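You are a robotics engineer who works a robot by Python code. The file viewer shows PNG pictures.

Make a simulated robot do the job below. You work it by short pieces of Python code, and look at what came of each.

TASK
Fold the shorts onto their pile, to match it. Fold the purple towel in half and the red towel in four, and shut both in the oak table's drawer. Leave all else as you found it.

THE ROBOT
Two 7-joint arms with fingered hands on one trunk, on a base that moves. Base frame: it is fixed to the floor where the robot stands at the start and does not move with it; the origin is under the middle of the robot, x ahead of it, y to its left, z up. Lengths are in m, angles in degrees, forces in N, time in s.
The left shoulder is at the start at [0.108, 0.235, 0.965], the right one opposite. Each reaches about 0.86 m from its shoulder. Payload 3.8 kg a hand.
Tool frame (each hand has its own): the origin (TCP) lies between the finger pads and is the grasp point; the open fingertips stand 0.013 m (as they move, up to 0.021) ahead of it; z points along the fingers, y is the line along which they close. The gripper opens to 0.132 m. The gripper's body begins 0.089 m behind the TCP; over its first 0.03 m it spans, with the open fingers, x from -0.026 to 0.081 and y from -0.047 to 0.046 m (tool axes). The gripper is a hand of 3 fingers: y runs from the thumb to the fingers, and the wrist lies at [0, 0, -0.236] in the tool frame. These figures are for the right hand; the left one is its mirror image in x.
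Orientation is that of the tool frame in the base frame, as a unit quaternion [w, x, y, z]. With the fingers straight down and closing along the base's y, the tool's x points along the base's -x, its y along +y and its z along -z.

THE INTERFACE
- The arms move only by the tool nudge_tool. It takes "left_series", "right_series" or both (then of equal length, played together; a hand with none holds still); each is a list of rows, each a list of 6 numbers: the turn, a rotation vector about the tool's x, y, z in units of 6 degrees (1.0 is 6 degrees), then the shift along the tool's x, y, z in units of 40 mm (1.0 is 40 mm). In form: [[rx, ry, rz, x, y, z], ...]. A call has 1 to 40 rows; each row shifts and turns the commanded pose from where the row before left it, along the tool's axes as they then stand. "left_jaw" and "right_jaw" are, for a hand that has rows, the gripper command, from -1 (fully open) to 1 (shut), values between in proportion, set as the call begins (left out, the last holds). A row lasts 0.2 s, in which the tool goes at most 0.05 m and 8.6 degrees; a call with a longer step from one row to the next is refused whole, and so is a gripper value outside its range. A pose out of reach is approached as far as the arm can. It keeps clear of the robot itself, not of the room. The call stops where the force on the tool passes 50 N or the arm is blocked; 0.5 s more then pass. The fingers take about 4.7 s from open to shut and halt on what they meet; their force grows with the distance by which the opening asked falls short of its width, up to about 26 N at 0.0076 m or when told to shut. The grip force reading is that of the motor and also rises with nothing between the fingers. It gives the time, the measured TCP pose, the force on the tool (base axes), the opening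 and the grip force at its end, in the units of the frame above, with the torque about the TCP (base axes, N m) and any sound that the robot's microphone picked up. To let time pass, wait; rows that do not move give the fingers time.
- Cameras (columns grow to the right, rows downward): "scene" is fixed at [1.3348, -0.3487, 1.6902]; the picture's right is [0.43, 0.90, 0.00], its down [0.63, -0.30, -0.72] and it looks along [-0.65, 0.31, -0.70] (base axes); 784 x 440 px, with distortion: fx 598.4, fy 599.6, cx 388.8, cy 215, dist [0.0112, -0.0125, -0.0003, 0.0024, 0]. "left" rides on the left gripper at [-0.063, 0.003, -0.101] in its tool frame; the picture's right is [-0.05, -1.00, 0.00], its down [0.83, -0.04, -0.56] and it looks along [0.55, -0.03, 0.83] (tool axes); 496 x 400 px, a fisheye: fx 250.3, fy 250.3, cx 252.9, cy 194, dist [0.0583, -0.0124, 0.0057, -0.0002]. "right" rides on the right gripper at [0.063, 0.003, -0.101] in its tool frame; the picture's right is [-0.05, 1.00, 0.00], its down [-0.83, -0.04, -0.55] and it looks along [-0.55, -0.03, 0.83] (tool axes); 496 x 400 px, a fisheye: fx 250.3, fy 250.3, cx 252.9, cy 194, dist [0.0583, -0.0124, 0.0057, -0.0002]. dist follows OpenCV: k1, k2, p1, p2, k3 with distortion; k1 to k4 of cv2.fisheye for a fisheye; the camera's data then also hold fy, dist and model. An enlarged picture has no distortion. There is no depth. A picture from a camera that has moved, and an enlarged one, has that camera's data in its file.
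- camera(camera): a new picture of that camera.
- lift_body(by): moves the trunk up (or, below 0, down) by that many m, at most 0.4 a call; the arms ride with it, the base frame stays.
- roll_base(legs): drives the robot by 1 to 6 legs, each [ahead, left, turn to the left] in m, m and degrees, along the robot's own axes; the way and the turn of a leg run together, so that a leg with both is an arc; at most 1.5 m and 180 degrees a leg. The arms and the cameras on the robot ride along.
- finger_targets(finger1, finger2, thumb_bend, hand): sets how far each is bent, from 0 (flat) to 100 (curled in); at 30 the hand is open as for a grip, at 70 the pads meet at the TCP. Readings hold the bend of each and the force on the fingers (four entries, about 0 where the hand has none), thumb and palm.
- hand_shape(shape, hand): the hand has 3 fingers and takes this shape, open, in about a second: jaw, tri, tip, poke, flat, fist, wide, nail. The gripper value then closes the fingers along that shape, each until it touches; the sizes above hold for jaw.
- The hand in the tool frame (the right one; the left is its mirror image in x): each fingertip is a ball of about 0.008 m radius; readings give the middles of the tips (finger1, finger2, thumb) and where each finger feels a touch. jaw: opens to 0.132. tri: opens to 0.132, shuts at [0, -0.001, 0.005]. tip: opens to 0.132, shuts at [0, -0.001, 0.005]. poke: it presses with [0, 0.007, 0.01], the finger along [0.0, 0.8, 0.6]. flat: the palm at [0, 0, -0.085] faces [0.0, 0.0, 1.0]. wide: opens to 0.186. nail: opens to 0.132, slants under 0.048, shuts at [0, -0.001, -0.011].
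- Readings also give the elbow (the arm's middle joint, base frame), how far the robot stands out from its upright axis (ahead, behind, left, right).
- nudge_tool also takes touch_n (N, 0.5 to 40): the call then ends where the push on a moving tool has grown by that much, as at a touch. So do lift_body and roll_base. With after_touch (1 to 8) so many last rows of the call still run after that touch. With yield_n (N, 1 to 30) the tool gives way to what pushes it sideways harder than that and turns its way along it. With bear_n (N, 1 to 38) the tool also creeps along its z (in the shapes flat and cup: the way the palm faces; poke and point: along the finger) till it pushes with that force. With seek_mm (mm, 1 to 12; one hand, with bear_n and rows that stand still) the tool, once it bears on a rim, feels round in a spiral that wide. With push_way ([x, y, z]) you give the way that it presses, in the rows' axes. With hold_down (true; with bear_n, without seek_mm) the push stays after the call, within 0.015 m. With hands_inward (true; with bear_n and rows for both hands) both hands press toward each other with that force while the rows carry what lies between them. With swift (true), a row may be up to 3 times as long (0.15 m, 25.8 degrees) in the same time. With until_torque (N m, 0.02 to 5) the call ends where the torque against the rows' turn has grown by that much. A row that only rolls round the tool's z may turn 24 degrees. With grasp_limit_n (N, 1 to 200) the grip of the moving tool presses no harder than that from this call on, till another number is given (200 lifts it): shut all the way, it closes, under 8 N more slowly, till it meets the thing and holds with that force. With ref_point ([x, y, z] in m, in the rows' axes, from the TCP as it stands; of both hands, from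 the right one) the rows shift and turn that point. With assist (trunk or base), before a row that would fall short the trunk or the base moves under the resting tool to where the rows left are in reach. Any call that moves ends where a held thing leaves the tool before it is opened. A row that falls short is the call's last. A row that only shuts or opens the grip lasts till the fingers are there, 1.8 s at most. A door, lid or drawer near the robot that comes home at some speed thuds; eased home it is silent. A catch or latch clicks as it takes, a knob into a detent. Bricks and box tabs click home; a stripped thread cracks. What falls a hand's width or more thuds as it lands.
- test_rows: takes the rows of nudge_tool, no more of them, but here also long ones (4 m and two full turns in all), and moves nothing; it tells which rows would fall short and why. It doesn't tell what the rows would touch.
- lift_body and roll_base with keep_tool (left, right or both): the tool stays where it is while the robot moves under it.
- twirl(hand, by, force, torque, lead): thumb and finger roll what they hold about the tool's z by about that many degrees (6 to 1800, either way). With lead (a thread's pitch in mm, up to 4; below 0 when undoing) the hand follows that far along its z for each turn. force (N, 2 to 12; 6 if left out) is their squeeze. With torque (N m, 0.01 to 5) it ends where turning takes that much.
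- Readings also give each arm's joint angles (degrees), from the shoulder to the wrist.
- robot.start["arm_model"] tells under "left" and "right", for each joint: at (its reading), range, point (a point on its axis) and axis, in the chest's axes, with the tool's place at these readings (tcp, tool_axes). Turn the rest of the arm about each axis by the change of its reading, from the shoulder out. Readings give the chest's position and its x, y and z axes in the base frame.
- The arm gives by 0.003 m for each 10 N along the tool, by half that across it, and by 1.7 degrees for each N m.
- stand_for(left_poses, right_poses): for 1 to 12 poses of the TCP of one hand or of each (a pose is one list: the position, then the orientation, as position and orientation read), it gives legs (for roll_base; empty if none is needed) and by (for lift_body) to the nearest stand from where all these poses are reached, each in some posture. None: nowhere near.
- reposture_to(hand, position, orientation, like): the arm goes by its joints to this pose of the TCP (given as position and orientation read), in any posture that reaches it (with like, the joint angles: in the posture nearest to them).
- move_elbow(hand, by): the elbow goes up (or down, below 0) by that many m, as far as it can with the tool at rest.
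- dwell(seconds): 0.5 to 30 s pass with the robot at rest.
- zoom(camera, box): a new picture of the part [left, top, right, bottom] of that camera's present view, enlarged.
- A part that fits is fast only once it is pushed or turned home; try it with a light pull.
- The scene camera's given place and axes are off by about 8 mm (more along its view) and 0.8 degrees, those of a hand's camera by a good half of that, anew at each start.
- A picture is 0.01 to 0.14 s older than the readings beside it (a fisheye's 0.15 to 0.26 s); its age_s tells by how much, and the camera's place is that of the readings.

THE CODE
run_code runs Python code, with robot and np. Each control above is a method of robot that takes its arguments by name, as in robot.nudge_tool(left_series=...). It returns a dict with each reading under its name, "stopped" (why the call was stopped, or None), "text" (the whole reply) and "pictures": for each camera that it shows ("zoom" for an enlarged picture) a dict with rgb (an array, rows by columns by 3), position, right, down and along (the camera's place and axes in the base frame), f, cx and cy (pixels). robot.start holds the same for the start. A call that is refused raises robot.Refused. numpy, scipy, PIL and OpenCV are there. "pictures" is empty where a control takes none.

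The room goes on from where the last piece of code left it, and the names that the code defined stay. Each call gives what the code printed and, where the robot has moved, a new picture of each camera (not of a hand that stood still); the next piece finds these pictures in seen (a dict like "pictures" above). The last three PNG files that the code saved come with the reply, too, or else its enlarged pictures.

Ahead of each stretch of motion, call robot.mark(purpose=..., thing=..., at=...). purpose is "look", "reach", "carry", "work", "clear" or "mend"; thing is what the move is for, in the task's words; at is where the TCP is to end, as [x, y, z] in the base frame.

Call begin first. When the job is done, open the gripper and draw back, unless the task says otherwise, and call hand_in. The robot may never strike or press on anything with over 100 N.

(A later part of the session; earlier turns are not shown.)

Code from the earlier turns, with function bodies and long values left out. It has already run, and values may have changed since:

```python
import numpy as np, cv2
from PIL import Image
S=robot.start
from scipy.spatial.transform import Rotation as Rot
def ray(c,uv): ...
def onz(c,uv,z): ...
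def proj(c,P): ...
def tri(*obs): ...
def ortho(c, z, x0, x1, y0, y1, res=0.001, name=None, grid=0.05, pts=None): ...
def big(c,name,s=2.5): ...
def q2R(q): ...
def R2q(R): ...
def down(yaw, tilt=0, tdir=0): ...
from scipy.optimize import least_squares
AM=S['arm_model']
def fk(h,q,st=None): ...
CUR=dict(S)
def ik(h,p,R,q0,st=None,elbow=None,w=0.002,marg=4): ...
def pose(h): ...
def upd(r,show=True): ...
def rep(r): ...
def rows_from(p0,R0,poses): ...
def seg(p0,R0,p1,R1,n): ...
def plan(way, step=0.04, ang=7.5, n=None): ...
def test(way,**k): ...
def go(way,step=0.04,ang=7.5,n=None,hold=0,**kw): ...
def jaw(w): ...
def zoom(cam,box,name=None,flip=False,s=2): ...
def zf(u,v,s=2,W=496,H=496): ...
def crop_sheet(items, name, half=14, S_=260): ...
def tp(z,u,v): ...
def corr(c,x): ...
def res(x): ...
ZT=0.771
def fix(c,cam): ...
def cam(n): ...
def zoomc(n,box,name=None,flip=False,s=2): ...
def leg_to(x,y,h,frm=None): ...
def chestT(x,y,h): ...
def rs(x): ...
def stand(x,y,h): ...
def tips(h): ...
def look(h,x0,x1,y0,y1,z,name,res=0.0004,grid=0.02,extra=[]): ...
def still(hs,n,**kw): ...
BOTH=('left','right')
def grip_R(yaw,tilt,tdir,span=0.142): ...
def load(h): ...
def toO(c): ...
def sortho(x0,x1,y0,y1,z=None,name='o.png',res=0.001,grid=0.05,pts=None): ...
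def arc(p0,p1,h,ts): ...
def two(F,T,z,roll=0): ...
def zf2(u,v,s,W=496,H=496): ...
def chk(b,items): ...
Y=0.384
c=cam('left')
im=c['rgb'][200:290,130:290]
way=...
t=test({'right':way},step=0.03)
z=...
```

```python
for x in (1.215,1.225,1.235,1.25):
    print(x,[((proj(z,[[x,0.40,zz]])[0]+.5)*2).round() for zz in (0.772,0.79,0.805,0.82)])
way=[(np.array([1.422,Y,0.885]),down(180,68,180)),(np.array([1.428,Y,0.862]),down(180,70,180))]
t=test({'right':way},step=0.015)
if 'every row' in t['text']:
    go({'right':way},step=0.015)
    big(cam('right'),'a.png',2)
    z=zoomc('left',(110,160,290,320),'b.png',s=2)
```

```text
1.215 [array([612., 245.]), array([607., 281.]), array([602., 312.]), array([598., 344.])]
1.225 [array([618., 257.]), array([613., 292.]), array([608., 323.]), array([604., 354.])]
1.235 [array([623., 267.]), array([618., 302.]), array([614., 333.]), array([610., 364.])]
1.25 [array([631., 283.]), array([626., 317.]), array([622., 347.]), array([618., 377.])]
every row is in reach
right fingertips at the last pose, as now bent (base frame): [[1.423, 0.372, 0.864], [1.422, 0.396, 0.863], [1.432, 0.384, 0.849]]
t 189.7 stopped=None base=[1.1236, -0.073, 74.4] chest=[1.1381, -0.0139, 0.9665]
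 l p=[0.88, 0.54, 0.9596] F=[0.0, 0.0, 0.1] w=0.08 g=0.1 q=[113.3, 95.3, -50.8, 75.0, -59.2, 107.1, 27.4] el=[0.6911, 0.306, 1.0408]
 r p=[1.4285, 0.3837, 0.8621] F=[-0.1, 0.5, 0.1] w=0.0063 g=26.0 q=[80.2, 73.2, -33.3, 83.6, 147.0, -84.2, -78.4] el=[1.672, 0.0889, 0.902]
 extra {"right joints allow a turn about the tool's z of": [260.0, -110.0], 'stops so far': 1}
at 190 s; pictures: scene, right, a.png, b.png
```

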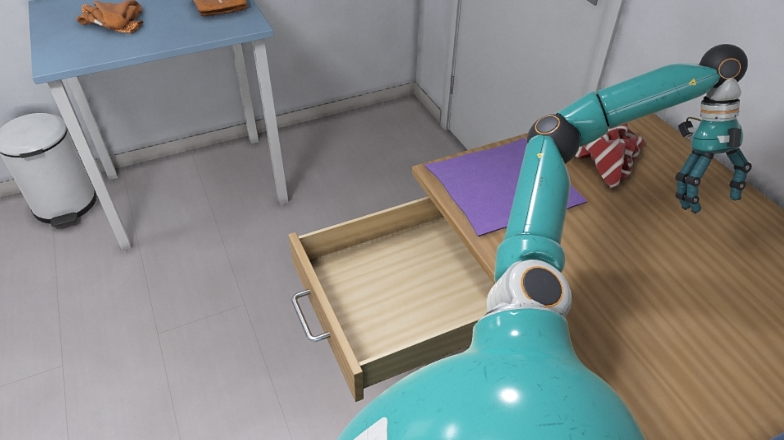

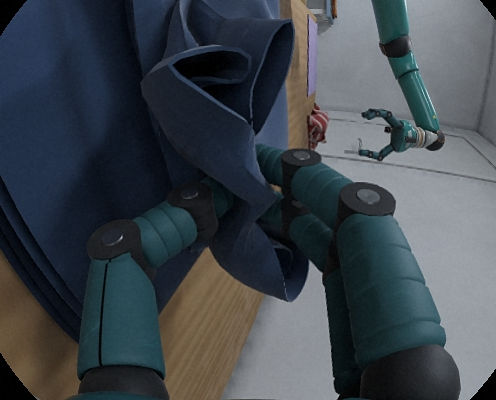

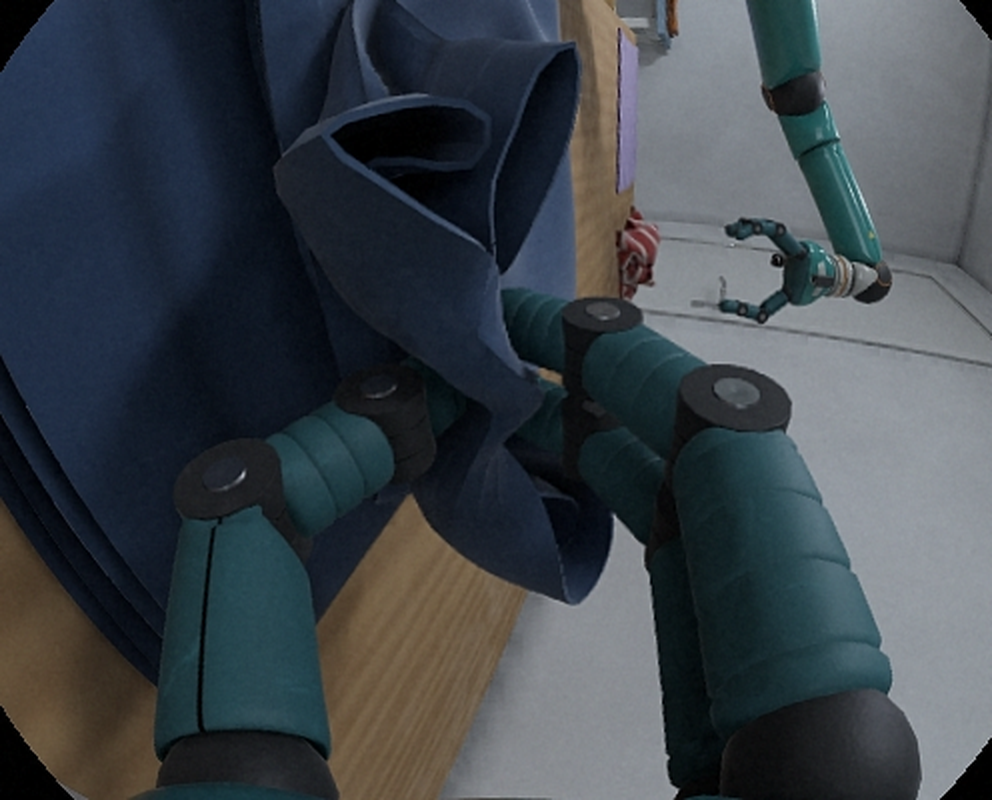

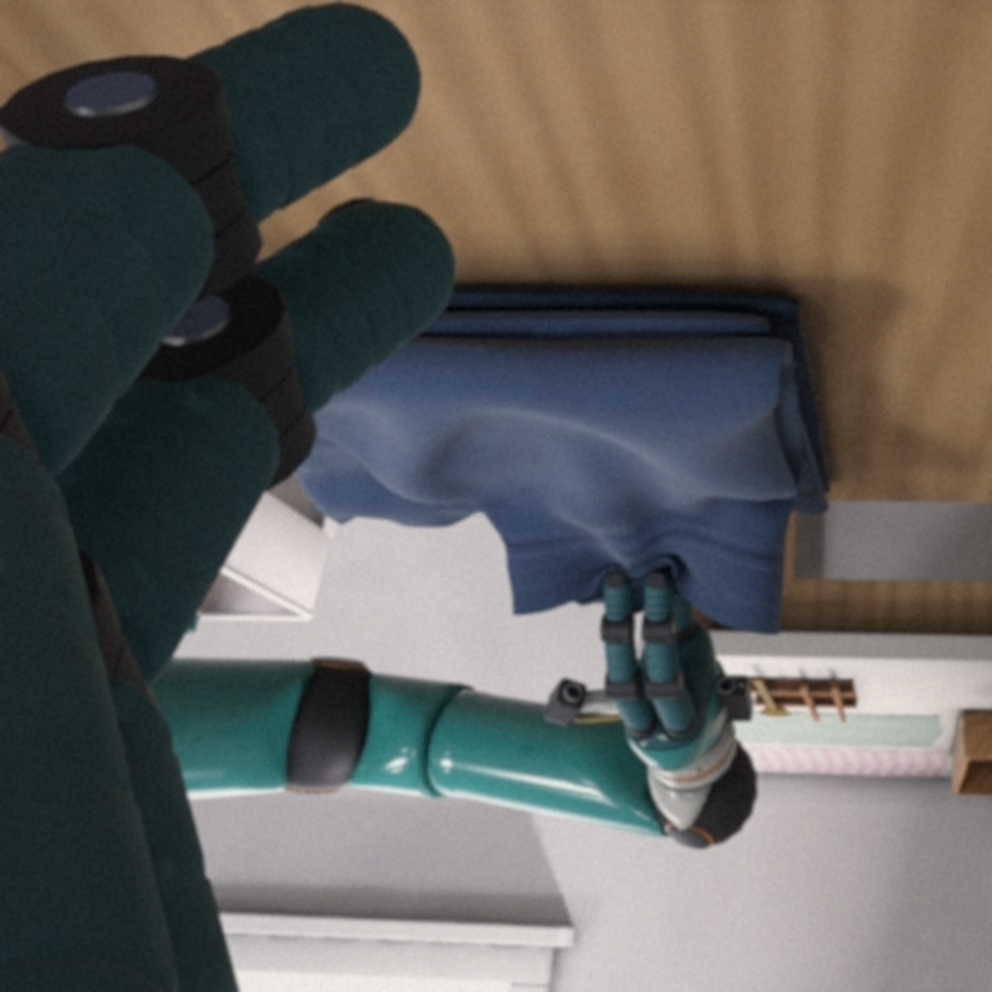

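```python
go({'right':[(np.array([1.438,Y,0.858]),down(180,70,180))]},step=0.01)
robot.mark(purpose='clear',thing='shorts',at=[1.51,Y,0.88])
go({'right':[(np.array([1.440,Y,0.861]),down(180,70,180))]},n=4,right_jaw=jaw(0.026))
big(cam('right'),'c.png',2)
way=[(np.array([1.48,Y,0.862]),down(180,68,180)),(np.array([1.51,Y,0.875]),down(180,62,180))]
t=test({'right':way},step=0.012)
if 'every row' in t['text']:
    go({'right':way},step=0.012)
    big(cam('right'),'a.png',2)
    z=zoomc('left',(110,160,290,320),'b.png',s=2)
```

```text
t 190.9 stopped=None base=[1.1235, -0.073, 74.4] chest=[1.1379, -0.0139, 0.9665]
 l p=[0.8799, 0.54, 0.9593] F=[-0.2, 0.0, 0.0] w=0.08 g=0.2 q=[113.3, 95.3, -50.8, 75.1, -59.2, 107.1, 27.4] el=[0.6911, 0.306, 1.0408]
 r p=[1.4371, 0.384, 0.858] F=[-0.9, 0.6, -0.3] w=0.0063 g=25.8 q=[79.9, 73.2, -33.2, 81.9, 147.0, -85.7, -79.4] el=[1.6719, 0.088, 0.9009]
 extra {"right joints allow a turn about the tool's z of": [260.0, -110.0], 'stops so far': 1}
t 192.1 stopped=None base=[1.1236, -0.073, 74.4] chest=[1.138, -0.0139, 0.9665]
 l p=[0.88, 0.54, 0.9594] F=[0.0, 0.0, 0.1] w=0.08 g=0.0 q=[113.3, 95.3, -50.8, 75.1, -59.2, 107.1, 27.4] el=[0.6911, 0.306, 1.0408]
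 r p=[1.4399, 0.3841, 0.8613] F=[-0.3, 0.7, -0.4] w=0.0272 g=0.1 q=[80.0, 73.8, -32.9, 82.3, 146.7, -85.4, -78.9] el=[1.673, 0.087, 0.904]
 extra {"right joints allow a turn about the tool's z of": [260.0, -110.0], 'stops so far': 1}
every row is in reach
right fingertips at the last pose, as now bent (base frame): [[1.496, 0.372, 0.892], [1.496, 0.396, 0.891], [1.518, 0.384, 0.853]]
t 194.1 stopped=None base=[1.1236, -0.073, 74.4] chest=[1.138, -0.014, 0.967]
 l p=[0.88, 0.54, 0.9592] F=[0.2, -0.2, 0.2] w=0.08 g=0.1 q=[113.2, 95.3, -50.9, 75.1, -59.2, 107.0, 27.3] el=[0.6909, 0.3061, 1.042]
 r p=[1.5107, 0.3837, 0.8752] F=[-0.2, 0.6, 0.0] w=0.0262 g=0.1 q=[86.9, 76.1, -34.8, 70.4, 142.1, -98.2, -81.3] el=[1.674, 0.093, 0.9321]
 extra {"right joints allow a turn about the tool's z of": [270.0, -100.0], 'stops so far': 1}
at 194 s; pictures: scene, right, c.png, a.png, b.png
```

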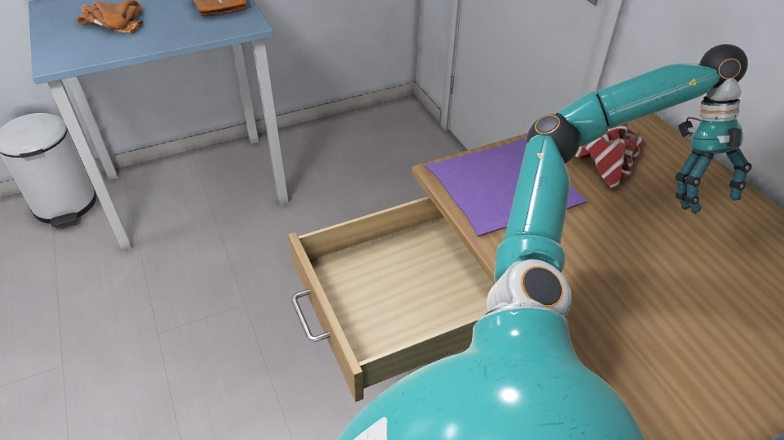

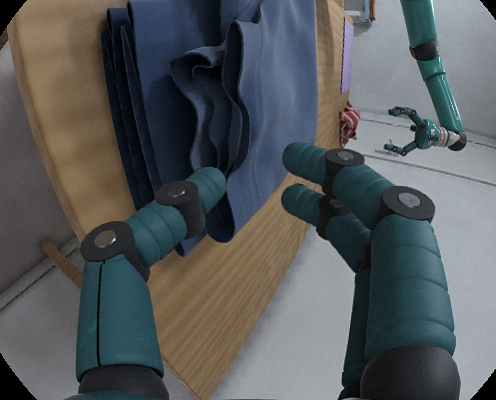

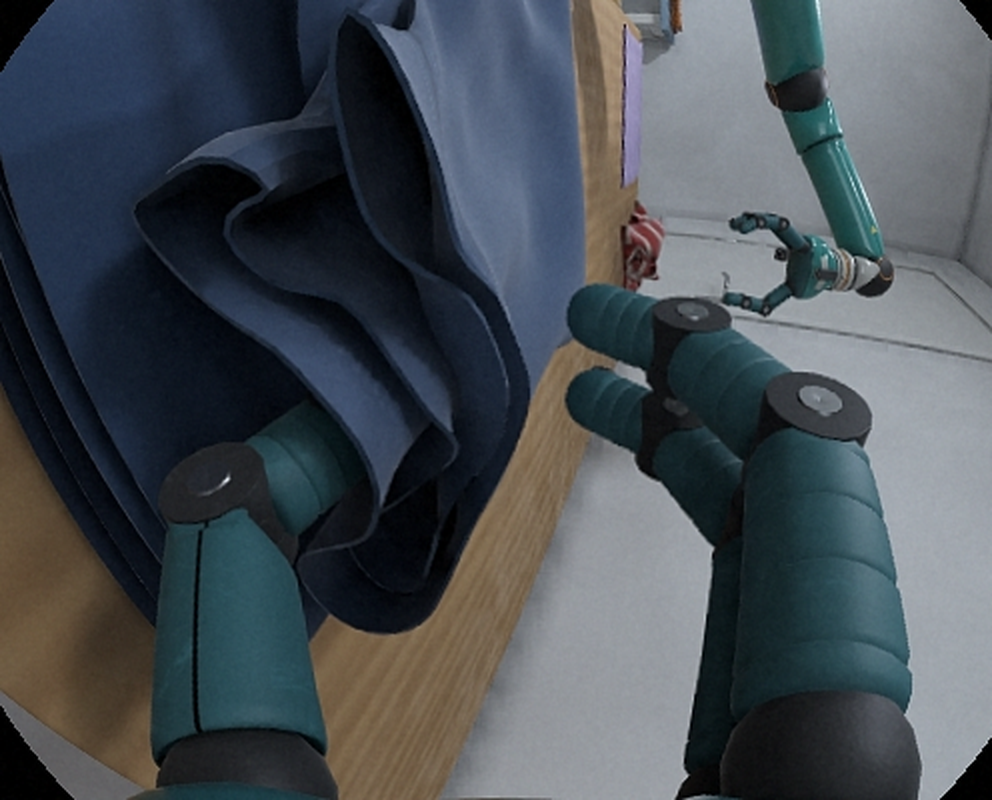

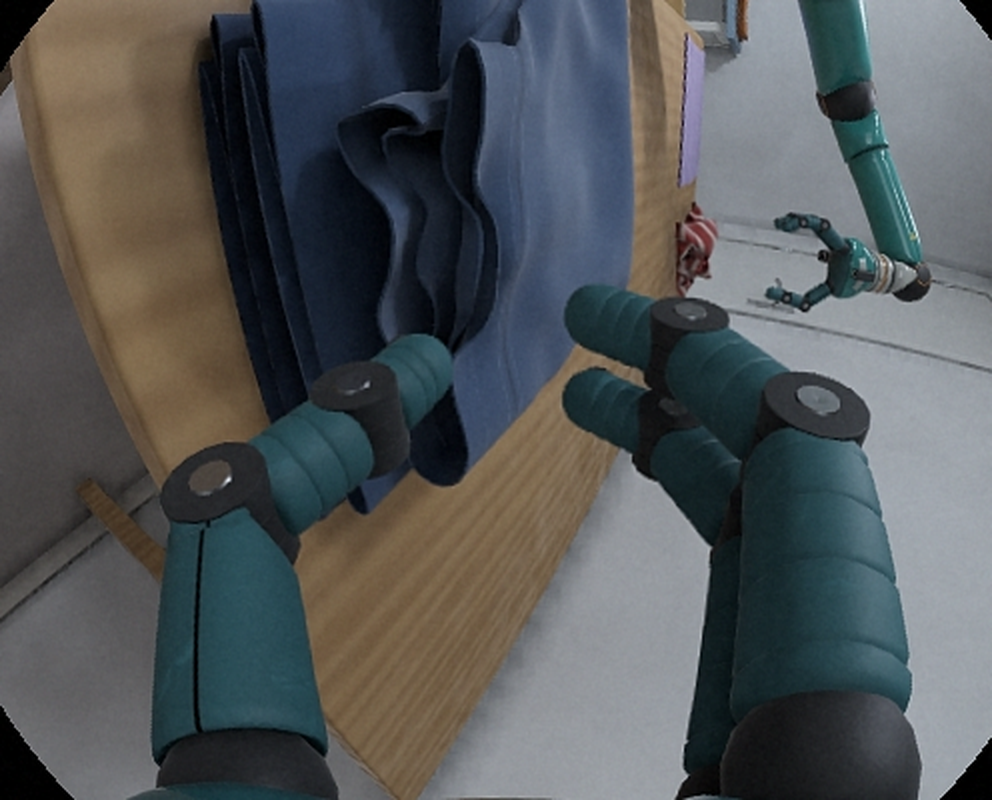

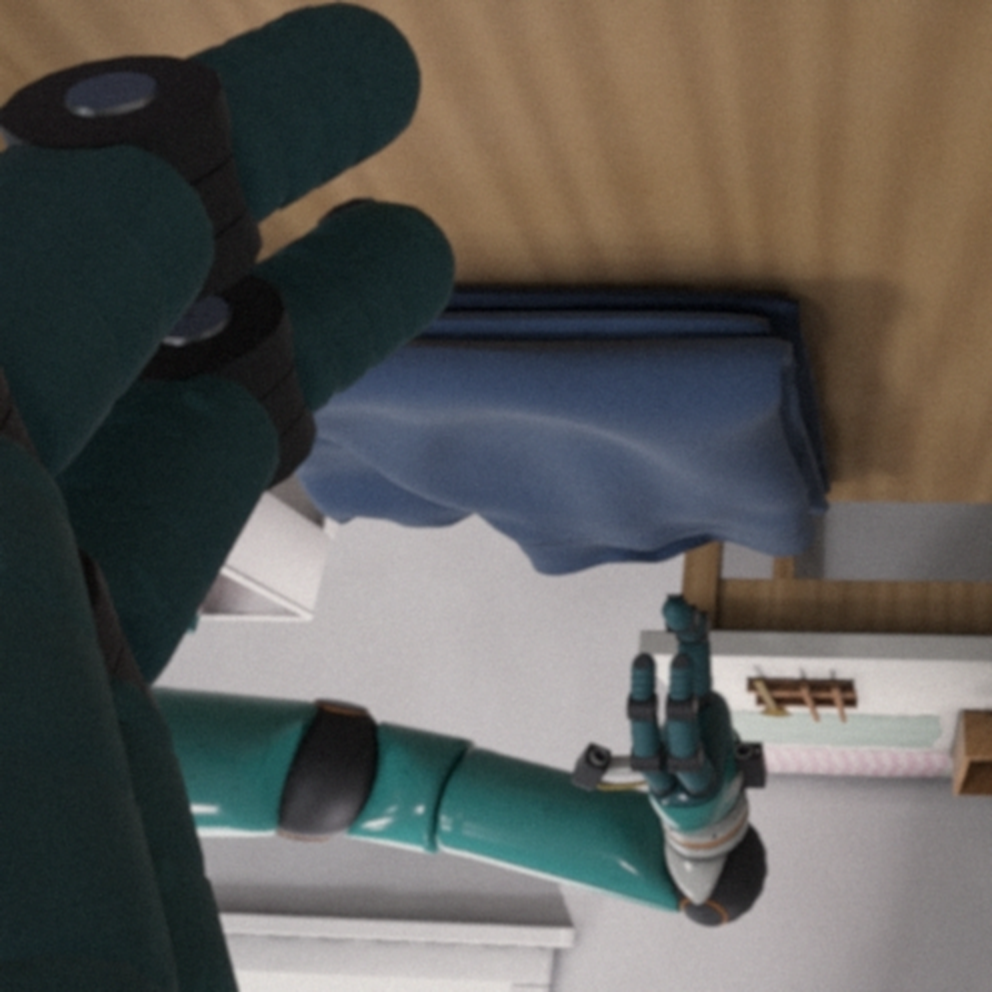

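```python
robot.mark(purpose='clear',thing='shorts',at=[1.37,0.33,0.99])
way=[(np.array([1.50,0.38,0.93]),down(180,48,185)),(np.array([1.43,0.36,0.985]),down(180,25,210)),(np.array([1.37,0.34,0.99]),down(180,15,260))]
t=test({'right':way},step=0.035)
if 'every row' in t['text']:
    go({'right':way},step=0.035,right_jaw=jaw(0.09))
    big(cam('right'),'a.png',2)
    look('right',1.15,1.56,0.12,0.55,0.83,'b.png',res=0.00045,grid=0.05)
```

```text
every row is in reach
right fingertips at the last pose, as now bent (base frame): [[1.347, 0.327, 0.989], [1.348, 0.35, 0.983], [1.391, 0.339, 0.985]]
t 196.7 stopped=None base=[1.1235, -0.0731, 74.4] chest=[1.1381, -0.0139, 0.9664]
 l p=[0.8801, 0.54, 0.9591] F=[0.1, -0.1, 0.1] w=0.08 g=0.0 q=[113.4, 95.3, -51.0, 75.1, -59.2, 107.1, 27.3] el=[0.6909, 0.3058, 1.0409]
 r p=[1.3695, 0.3402, 0.9895] F=[0.2, 0.5, -0.4] w=0.0887 g=0.1 q=[145.8, 60.3, -75.7, 86.2, 127.7, -115.0, -38.1] el=[1.566, 0.1892, 1.117]
 extra {"right joints allow a turn about the tool's z of": [220.0, -130.0], 'stops so far': 1}
at 197 s; pictures: scene, right, a.png, b.png
```

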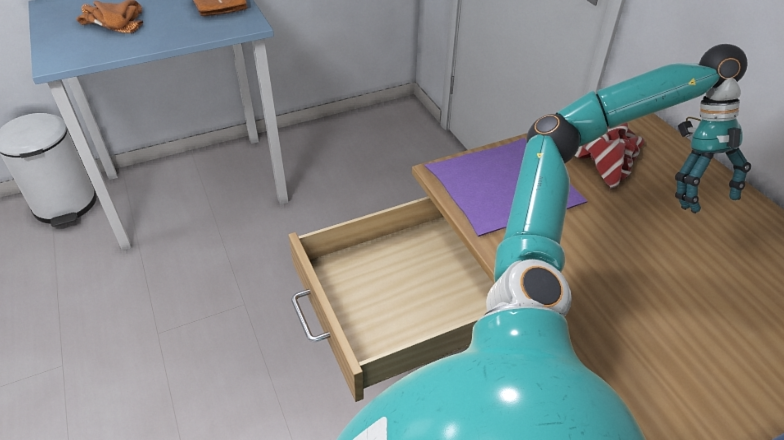

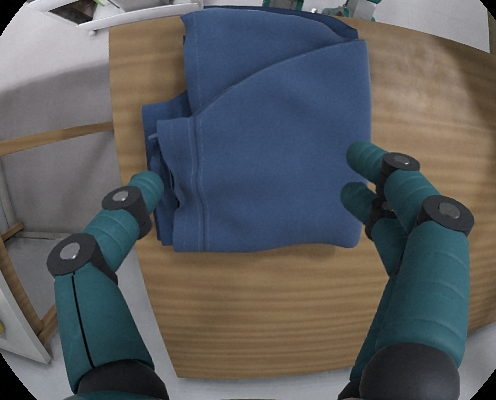

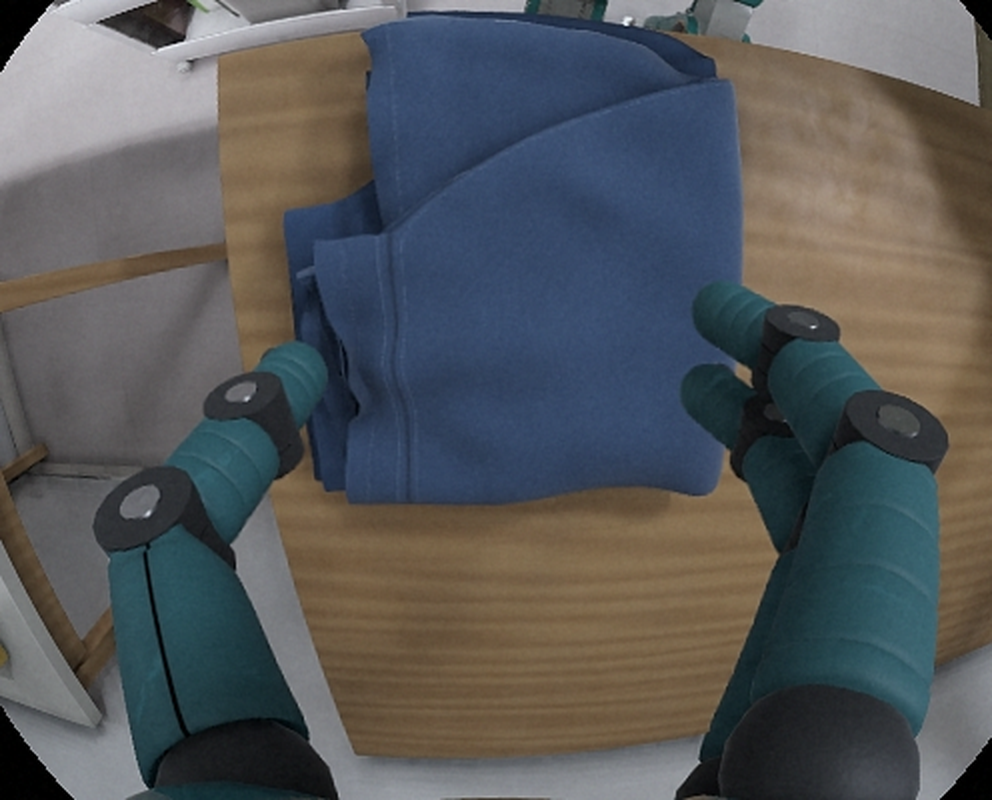

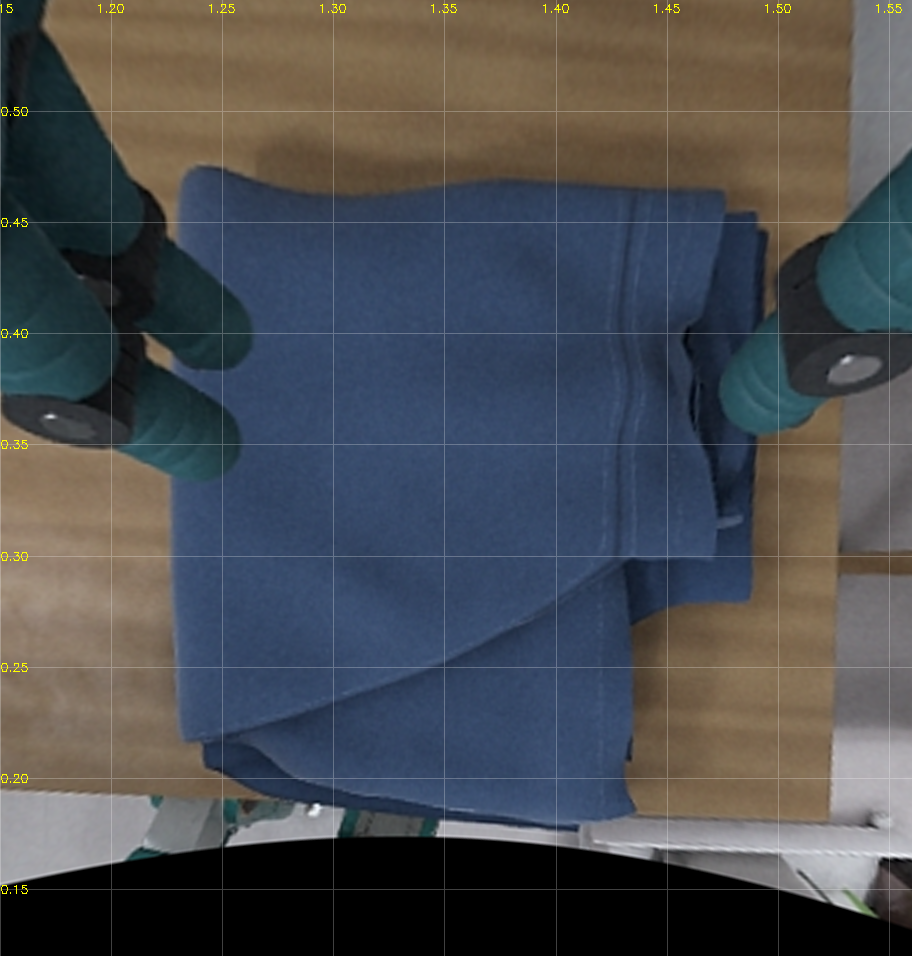

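```python
cr=cam('right'); z=zoomc('left',(150,200,290,290),'a.png',s=2)
zoom('right',(120,60,260,280),'b.png',s=2)
zoom('scene',(560,100,680,210),'c.png',s=1.6)
z0=zoomc('left',(110,160,290,320))
print(tri((cr,(348/2,503/2)),(z0,(810/2,548/2))), tri((cr,(315/2,242/2)),(z0,(545/2,574/2))))
```

```text
(array([1.4745, 0.4628, 0.8336]), [0.0003, 0.0003]) (array([1.4623, 0.3027, 0.8544]), [0.0033, 0.0033])
at 197 s; pictures: a.png, b.png, c.png
```

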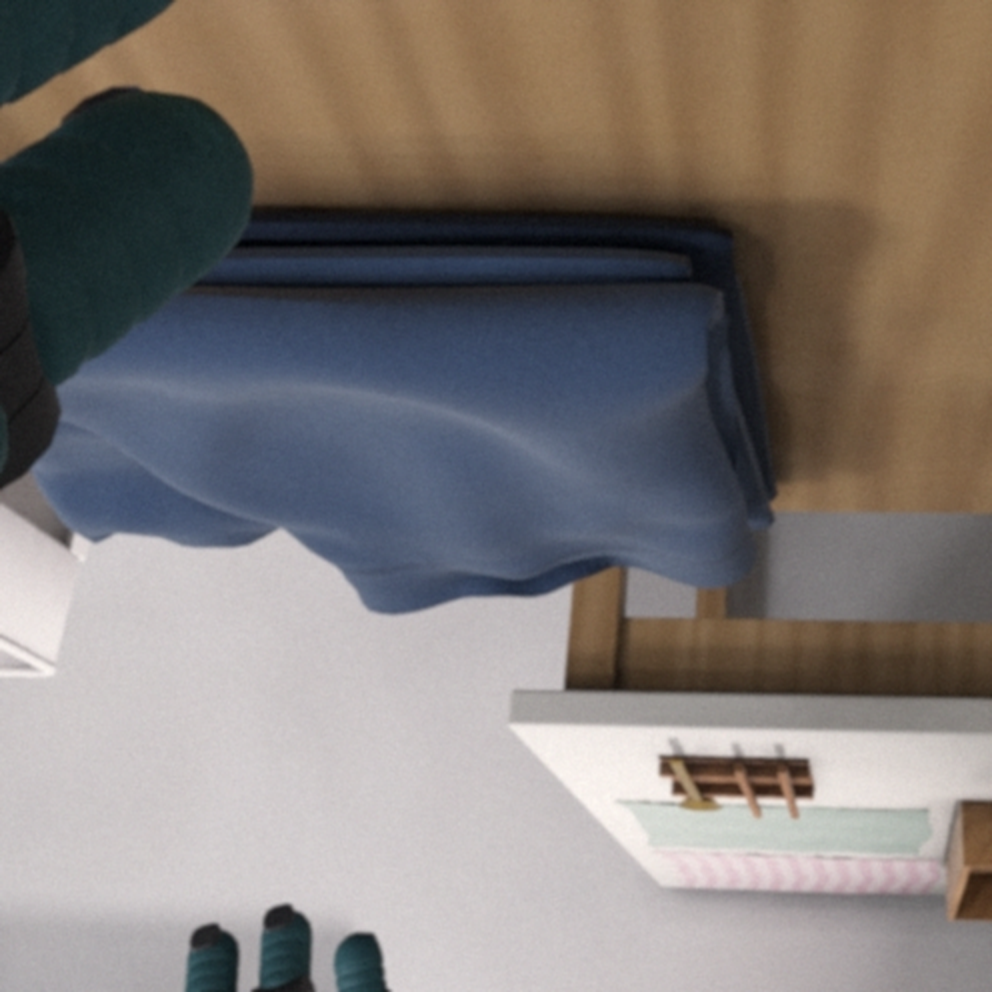

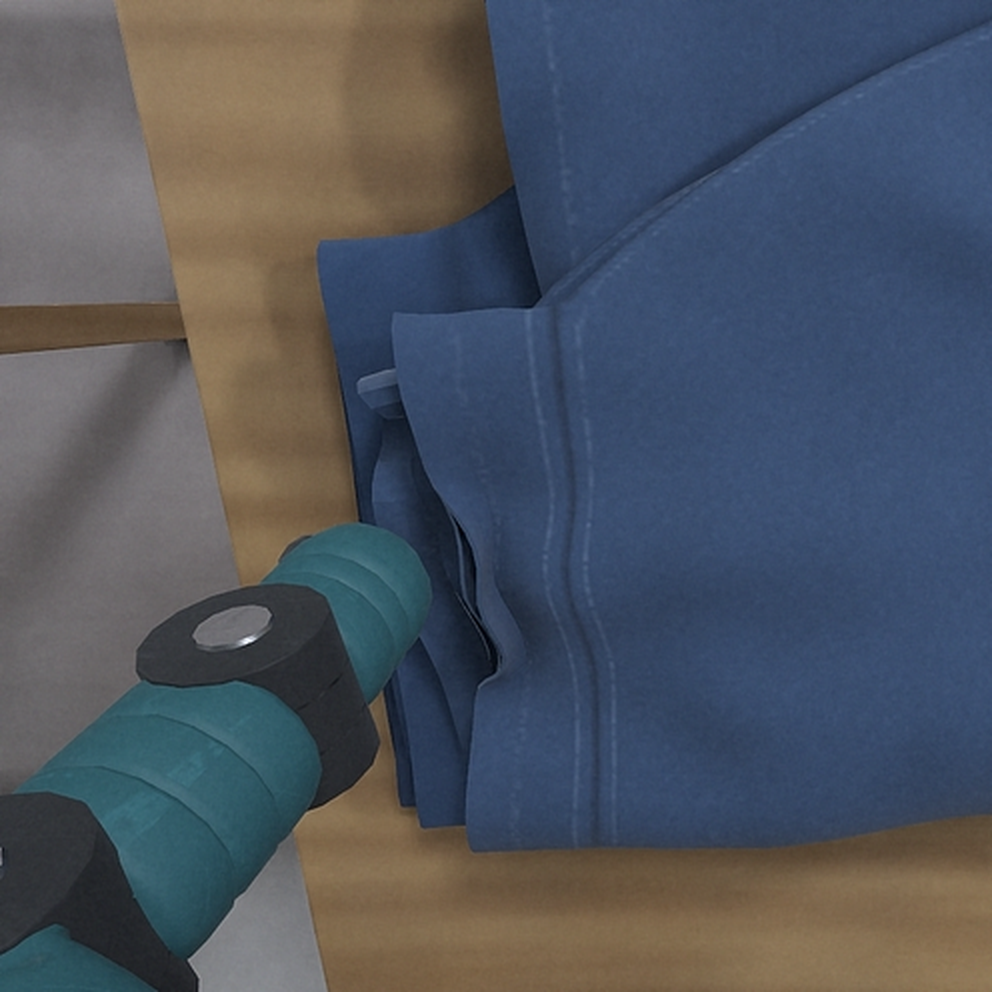

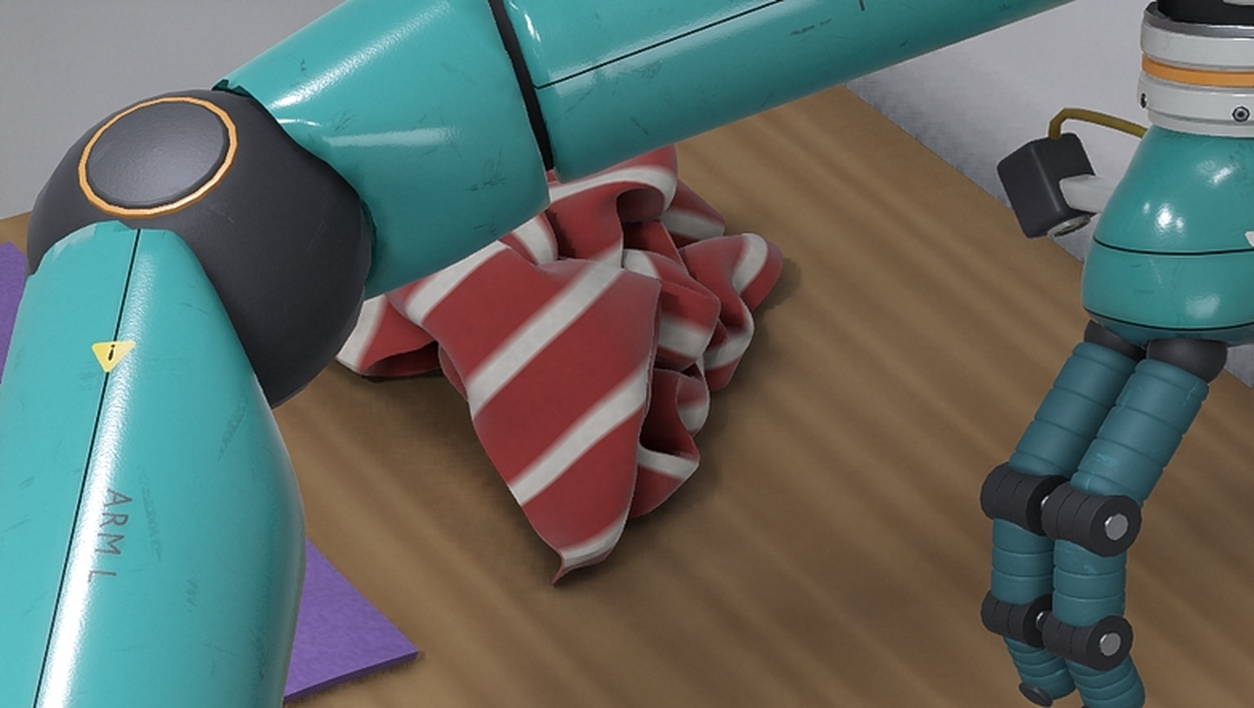

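```python
print(CUR['trunk travel left (down, up)'],CUR['stands out'])
for h in BOTH: print(h,np.array(AM[h]['range']).tolist())
a,b,pts=fk('left',np.array(CUR['left_joint angles']),None); print(np.round(pts,3)); print([round(float(np.linalg.norm(pts[i+1]-pts[i])),3) for i in range(len(pts)-1)])
cs=cam('scene')
def ony(c,uv,y):
    d=ray(c,uv); o=np.array(c['position']); t=(y-o[1])/d[:,1]; return (o+d*t[:,None]).round(3)
print(ony(cs,[(590,3),(607,3),(595,80),(450,130),(455,80)],0.87))
zoom('scene',(430,0,700,150),'a.png',s=1.5)
big(S['pictures']['left'],'b.png',2); big(S['pictures']['scene'],'c.png',1.5)
```

```text
[-0.262, 0.219] [0.6, 0.3, 0.58, 0.43]
left [[-66.0, 170.0], [-23.0, 147.0], [-147.0, 147.0], [2.0, 144.0], [-164.0, 164.0], [-115.0, 115.0], [-172.0, 172.0]]
right [[-66.0, 170.0], [-23.0, 147.0], [-147.0, 147.0], [2.0, 144.0], [-164.0, 164.0], [-115.0, 115.0], [-172.0, 172.0]]
[[0.975 0.048 0.955]
 [0.925 0.094 0.967]
 [0.849 0.152 0.986]
 [0.691 0.306 1.041]
 [0.702 0.395 1.085]
 [0.782 0.558 1.173]
 [0.805 0.554 1.123]]
[0.069, 0.097, 0.228, 0.1, 0.202, 0.055]
[[ 0.085  0.87   0.955]
 [ 0.148  0.87   0.981]
 [ 0.181  0.87   0.759]
 [-0.592  0.87   0.076]
 [-0.59   0.87   0.339]]
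at 197 s; pictures: a.png, b.png, c.png
```

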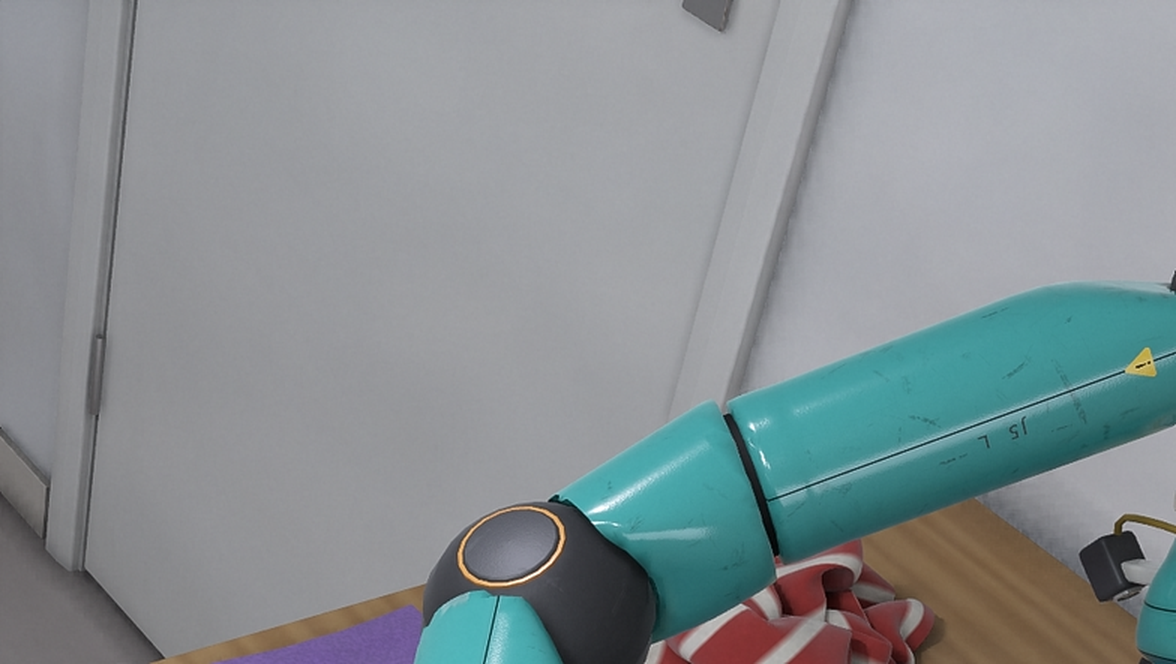

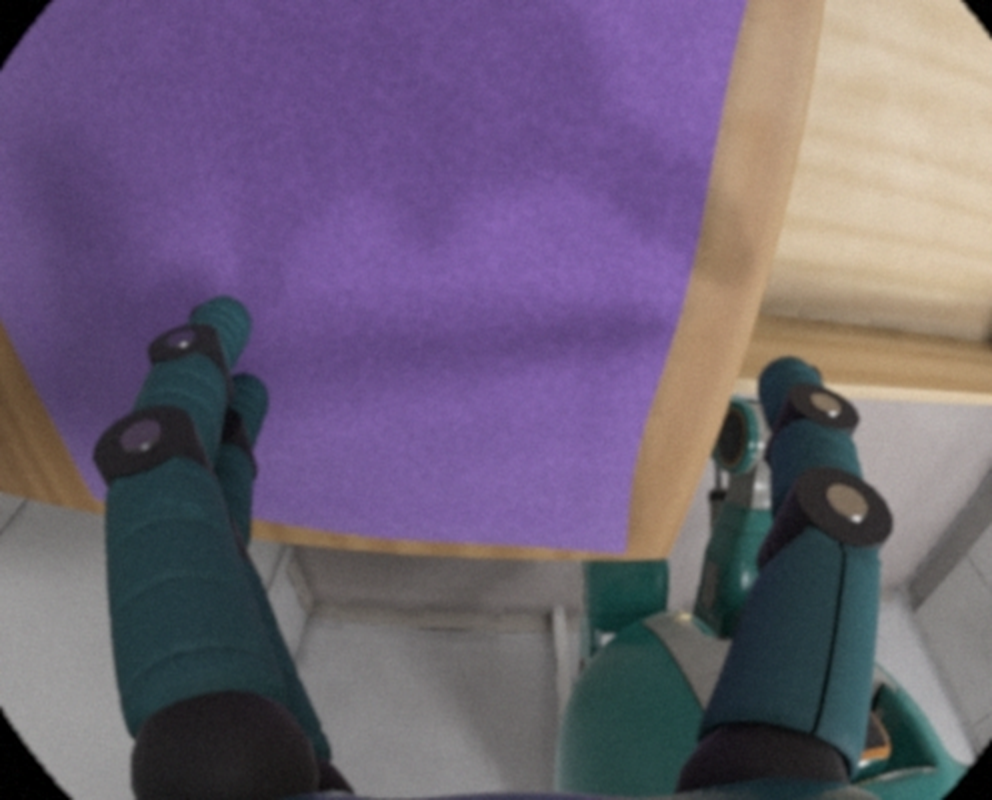

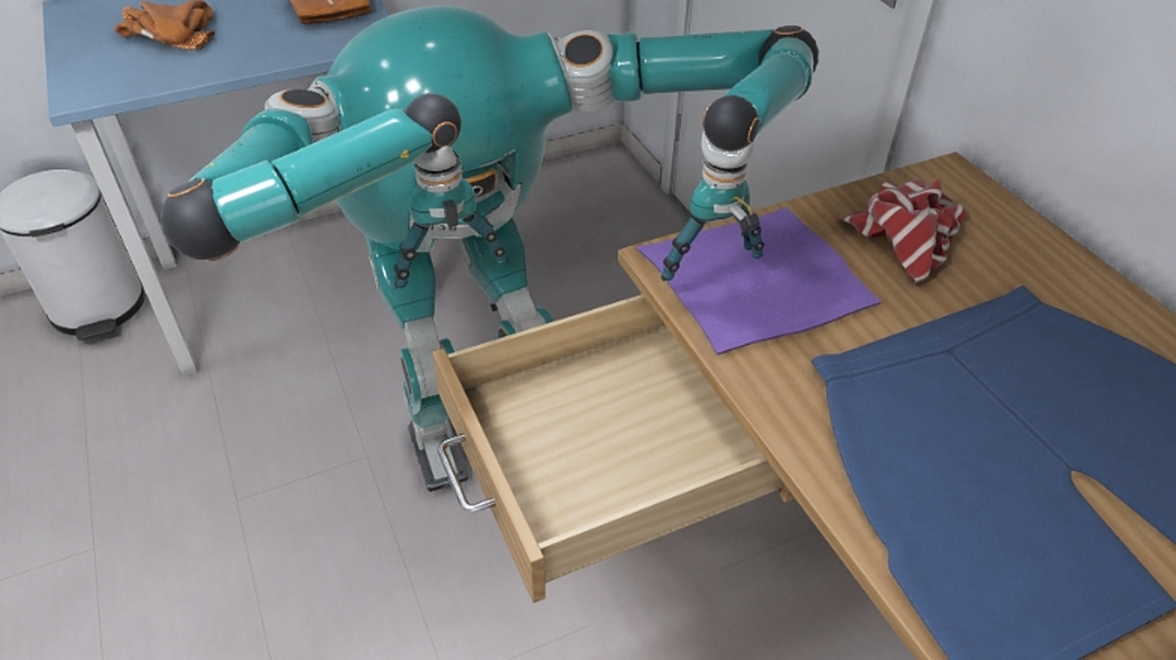

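```python
print(CUR['time'],CUR['robot x, y, heading'])
def ik2(h,p,R,st,ez=1.05,q0=None):
    rg=np.array(AM[h]['range'])
    if q0 is None: q0=np.array([120,60,-60,100,-90,90,-20.]) if h=='left' else np.array([125,45,-65,100,90,-90,0.])
    def f(q):
        a,b,pts=fk(h,q,st)
        return np.concatenate([(a-p)*10,(b*R.inv()).as_rotvec()*2,np.radians(q-q0)*0.001,[(pts[3][2]-ez)*0.1]])
    s=least_squares(f,q0,bounds=(rg[:,0]+3,rg[:,1]-3))
    a,b,pts=fk(h,s.x,st)
    return s.x.round(0),round(float(np.linalg.norm(a-p)),3),round(float(np.degrees((b*R.inv()).magnitude())),1),pts[3].round(2)
def chk2(b,items):
    st=stand(*b); print(b)
    for h,p,R in items:
        q,e,ea,el=ik2(h,np.array(p),R,st); print('   ',h[0],p,e,ea,q.astype(int).tolist(),el)
items=[('left',[0.39,0.478,0.785],down(90)),('right',[0.585,0.474,0.785],down(90)),
       ('left',[0.385,0.36,0.91],down(90,15,90)),('right',[0.58,0.36,0.91],down(90,15,90)),
       ('left',[0.378,0.25,0.81],down(90,45,90)),('right',[0.575,0.245,0.81],down(90,45,90)),
       ('right',[0.60,0.0,0.67],down(90)),('left',[0.44,0.57,0.79],down(0)),('right',[0.61,0.57,0.79],down(60,10,60))]
for b in [(0.06,0.22,15),(0.09,0.17,25),(0.10,0.24,15),(0.05,0.15,20)]: chk2(b,items)
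```

```text
196.7 [1.1235, -0.0731, 74.4]
(0.06, 0.22, 15)
    l [0.39, 0.478, 0.785] 0.0 0.0 [128, 79, -81, 136, -77, 83, -20] [0.26 0.75 1.05]
    r [0.585, 0.474, 0.785] 0.0 0.0 [141, 19, -97, 54, 115, -82, -13] [0.49 0.19 1.05]
    l [0.385, 0.36, 0.91] 0.0 0.0 [140, 44, -64, 119, -63, 112, 5] [0.38 0.59 1.09]
    r [0.58, 0.36, 0.91] 0.0 0.0 [132, 50, -65, 91, 104, -91, -2] [0.54 0.02 1.05]
    l [0.378, 0.25, 0.81] 0.0 0.0 [151, 4, -93, 91, -62, 112, 8] [0.39 0.36 1.08]
    r [0.575, 0.245, 0.81] 0.0 0.0 [129, 90, -98, 122, 121, -34, -32] [ 0.46 -0.19  1.05]
    r [0.6, 0.0, 0.67] 0.0 0.0 [134, 95, -120, 115, 94, -61, -31] [ 0.44 -0.21  1.05]
    l [0.44, 0.57, 0.79] 0.0 0.0 [128, 87, -85, 122, -77, 84, -133] [0.22 0.77 1.05]
    r [0.61, 0.57, 0.79] 0.003 0.9 [138, -5, -90, 11, 109, -82, 0] [0.41 0.29 1.  ]
(0.09, 0.17, 25)
    l [0.39, 0.478, 0.785] 0.0 0.0 [129, 76, -82, 132, -78, 83, -31] [0.21 0.72 1.05]
    r [0.585, 0.474, 0.785] 0.0 0.0 [139, 27, -94, 64, 110, -83, -1] [0.55 0.18 1.05]
    l [0.385, 0.36, 0.91] 0.0 0.0 [140, 43, -63, 120, -64, 112, -3] [0.34 0.59 1.09]
    r [0.58, 0.36, 0.91] 0.0 0.0 [130, 57, -63, 99, 103, -91, 10] [0.6  0.01 1.05]
    l [0.378, 0.25, 0.81] 0.0 0.0 [152, 3, -90, 99, -65, 112, 8] [0.39 0.36 1.08]
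    r [0.575, 0.245, 0.81] 0.0 0.0 [129, 100, -97, 134, 103, -31, -10] [ 0.52 -0.21  1.05]
    r [0.6, 0.0, 0.67] 0.0 0.0 [137, 108, -125, 129, 87, -63, -19] [ 0.49 -0.24  1.04]
    l [0.44, 0.57, 0.79] 0.0 0.0 [129, 81, -86, 115, -77, 84, -143] [0.19 0.73 1.05]
    r [0.61, 0.57, 0.79] 0.0 0.0 [145, 7, -120, 32, 137, -72, 12] [0.47 0.26 1.04]
(0.1, 0.24, 15)
    l [0.39, 0.478, 0.785] 0.003 1.0 [94, 62, -36, 141, -80, 112, -6] [0.34 0.75 0.91]
    r [0.585, 0.474, 0.785] 0.0 0.0 [139, 25, -90, 71, 108, -83, -1] [0.55 0.18 1.05]
    l [0.385, 0.36, 0.91] 0.0 0.0 [140, 39, -60, 123, -59, 112, 16] [0.43 0.59 1.09]
    r [0.58, 0.36, 0.91] 0.0 0.0 [131, 54, -62, 102, 105, -91, 5] [0.58 0.01 1.05]
    l [0.378, 0.25, 0.81] 0.0 0.0 [152, 0, -89, 93, -59, 112, 15] [0.42 0.36 1.08]
    r [0.575, 0.245, 0.81] 0.0 0.0 [129, 97, -97, 131, 116, -33, -27] [ 0.47 -0.19  1.05]
    r [0.6, 0.0, 0.67] 0.0 0.0 [138, 102, -125, 124, 90, -62, -29] [ 0.45 -0.21  1.05]
    l [0.44, 0.57, 0.79] 0.0 0.0 [126, 90, -82, 131, -77, 84, -126] [0.24 0.79 1.05]
    r [0.61, 0.57, 0.79] 0.0 0.0 [143, 11, -99, 48, 115, -73, 19] [0.5  0.25 1.05]
(0.05, 0.15, 20)
    l [0.39, 0.478, 0.785] 0.0 0.0 [128, 82, -84, 127, -78, 83, -37] [0.19 0.7  1.05]
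    r [0.585, 0.474, 0.785] 0.0 0.0 [145, 2, -135, 24, 155, -83, -30] [0.43 0.22 1.03]
    l [0.385, 0.36, 0.91] 0.0 0.0 [139, 51, -66, 119, -66, 112, -9] [0.32 0.59 1.09]
    r [0.58, 0.36, 0.91] 0.0 0.0 [133, 46, -66, 82, 101, -91, -2] [0.54 0.02 1.05]
    l [0.378, 0.25, 0.81] 0.0 0.0 [149, 11, -93, 100, -68, 112, 5] [0.37 0.36 1.08]
    r [0.575, 0.245, 0.81] 0.0 0.0 [130, 86, -97, 120, 112, -31, -19] [ 0.5  -0.2   1.05]
    r [0.6, 0.0, 0.67] 0.0 0.0 [134, 92, -119, 117, 94, -61, -22] [ 0.48 -0.23  1.05]
    l [0.44, 0.57, 0.79] 0.0 0.0 [129, 85, -88, 110, -77, 84, -148] [0.17 0.7  1.05]
    r [0.61, 0.57, 0.79] 0.021 6.8 [137, -3, -90, 11, 106, -75, 3] [0.4  0.24 1.  ]
at 197 s; pictures: none, as the robot has not moved
```

```python
B2=(0.09,0.17,25.0)
def rel(p,R,b_from,b_to):
    Rz=Rot.from_euler('z',b_to[2]-b_from[2],degrees=True)
    return Rz.apply(np.array(p)-np.r_[b_from[:2],0])+np.r_[b_to[:2],0], Rz*R
b0=CUR['robot x, y, heading']
L=rel([0.385,0.46,0.93],down(270),B2,b0); Rr=rel([0.585,0.45,0.93],down(90),B2,b0)
print(L[0],Rr[0])
way={'left':[L],'right':[Rr]}
t=test(way,step=0.035)
pts=[(1.035,-0.187,75),(0.980,-0.294,68),(0.90,-0.44,62),(0.45,-0.53,55),(0.12,-0.30,35),B2]
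legs=[];f=tuple(b0)
for p in pts: legs.append(leg_to(*p,frm=f)); f=p
print(np.round(legs,3))
if 'every row' in t['text']:
    robot.mark(purpose='reach',thing='purple towel',at=[0.585,0.474,0.785])
    go(way,step=0.035,left_jaw=jaw(0.056),right_jaw=jaw(0.056))
    r=upd(robot.roll_base(legs=legs))
```

```text
[1.09528971 0.33960956 0.93      ] [1.23303727 0.48495608 0.93      ]
every row is in reach
left fingertips at the last pose, as now bent (base frame): [[1.124, 0.3, 0.924], [1.139, 0.318, 0.924], [1.058, 0.372, 0.926]]
right fingertips at the last pose, as now bent (base frame): [[1.186, 0.509, 0.925], [1.201, 0.528, 0.925], [1.274, 0.449, 0.925]]
[[-1.33e-01  5.50e-02  6.00e-01]
 [-1.19e-01  1.80e-02 -7.00e+00]
 [-1.66e-01  1.10e-02 -6.00e+00]
 [-3.12e-01  3.37e-01 -7.00e+00]
 [-7.10e-02  3.98e-01 -2.00e+01]
 [ 2.09e-01  4.23e-01 -1.00e+01]]
t 199.0 stopped=None base=[1.1236, -0.0731, 74.4] chest=[1.138, -0.0142, 0.9669]
 l p=[1.0955, 0.3393, 0.9296] F=[-0.1, -0.1, 0.5] w=0.0559 g=0.0 q=[137.5, 71.6, -63.5, 121.8, -59.7, 102.3, 151.6] el=[0.809, 0.373, 1.089]
 r p=[1.233, 0.4844, 0.9302] F=[-0.5, 0.2, -0.4] w=0.0557 g=0.1 q=[150.1, 31.8, -89.6, 60.0, 116.8, -96.4, -4.6] el=[1.4202, 0.256, 1.1201]
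 extra {"left joints allow a turn about the tool's z of": [330.0, -20.0], "right joints allow a turn about the tool's z of": [190.0, -170.0], 'stops so far': 1}
t 216.7 stopped=stopped in leg 6: the robot was blocked (the scanner: something stands in the base's way); the commanded pose is now the measured one base=[0.1073, 0.1632, 24.4] chest=[0.1618, 0.1845, 0.967]
 l p=[0.4074, 0.4426, 0.9297] F=[-0.2, -0.1, 0.2] w=0.0559 g=0.1 q=[137.3, 71.7, -63.3, 121.8, -59.7, 102.2, 151.3] el=[0.25, 0.6852, 1.0879]
 r p=[0.6068, 0.4288, 0.9302] F=[0.1, 0.3, -0.4] w=0.0557 g=0.0 q=[150.1, 31.9, -89.6, 60.1, 116.8, -96.3, -4.7] el=[0.5501, 0.139, 1.1201]
 extra {'stops so far': 2, 'stopped in leg 6': "the robot was blocked (the scanner: something stands in the base's way); the commanded pose is now the measured one"}
at 217 s; pictures: scene, right, left
```

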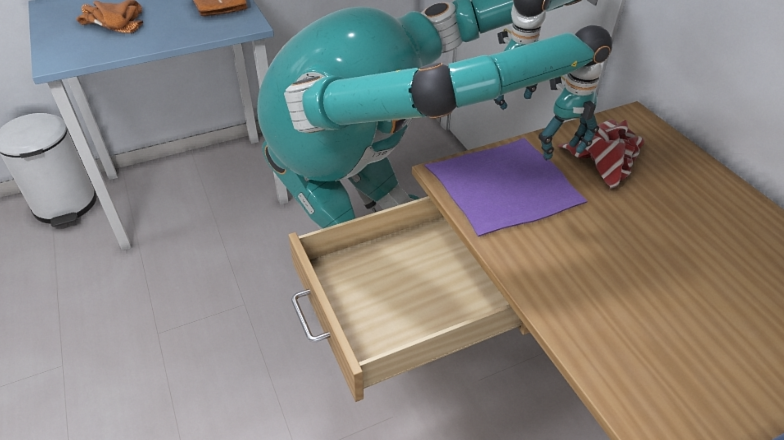

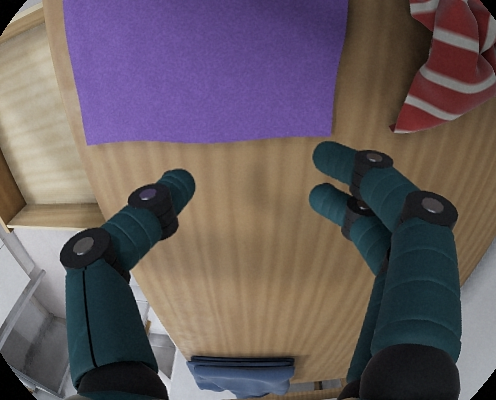

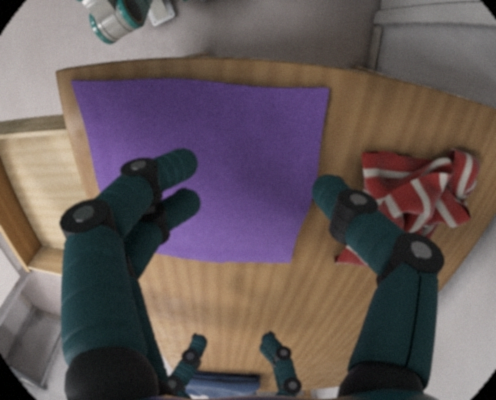

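```python
look('left',0.28,0.70,0.14,0.82,ZT+0.005,'a.png',res=0.0007,grid=0.05)
look('right',0.45,0.75,0.14,0.70,ZT+0.005,'b.png',res=0.0006,grid=0.05)
W2O={'p':np.array([0.5,0.35]),'q':np.array([0.5,0.35]),'a':0.0}
sortho(0.28,0.70,0.14,0.82,ZT+0.005,'c.png',res=0.0007)
```

```text
at 217 s; pictures: a.png, b.png, c.png
```

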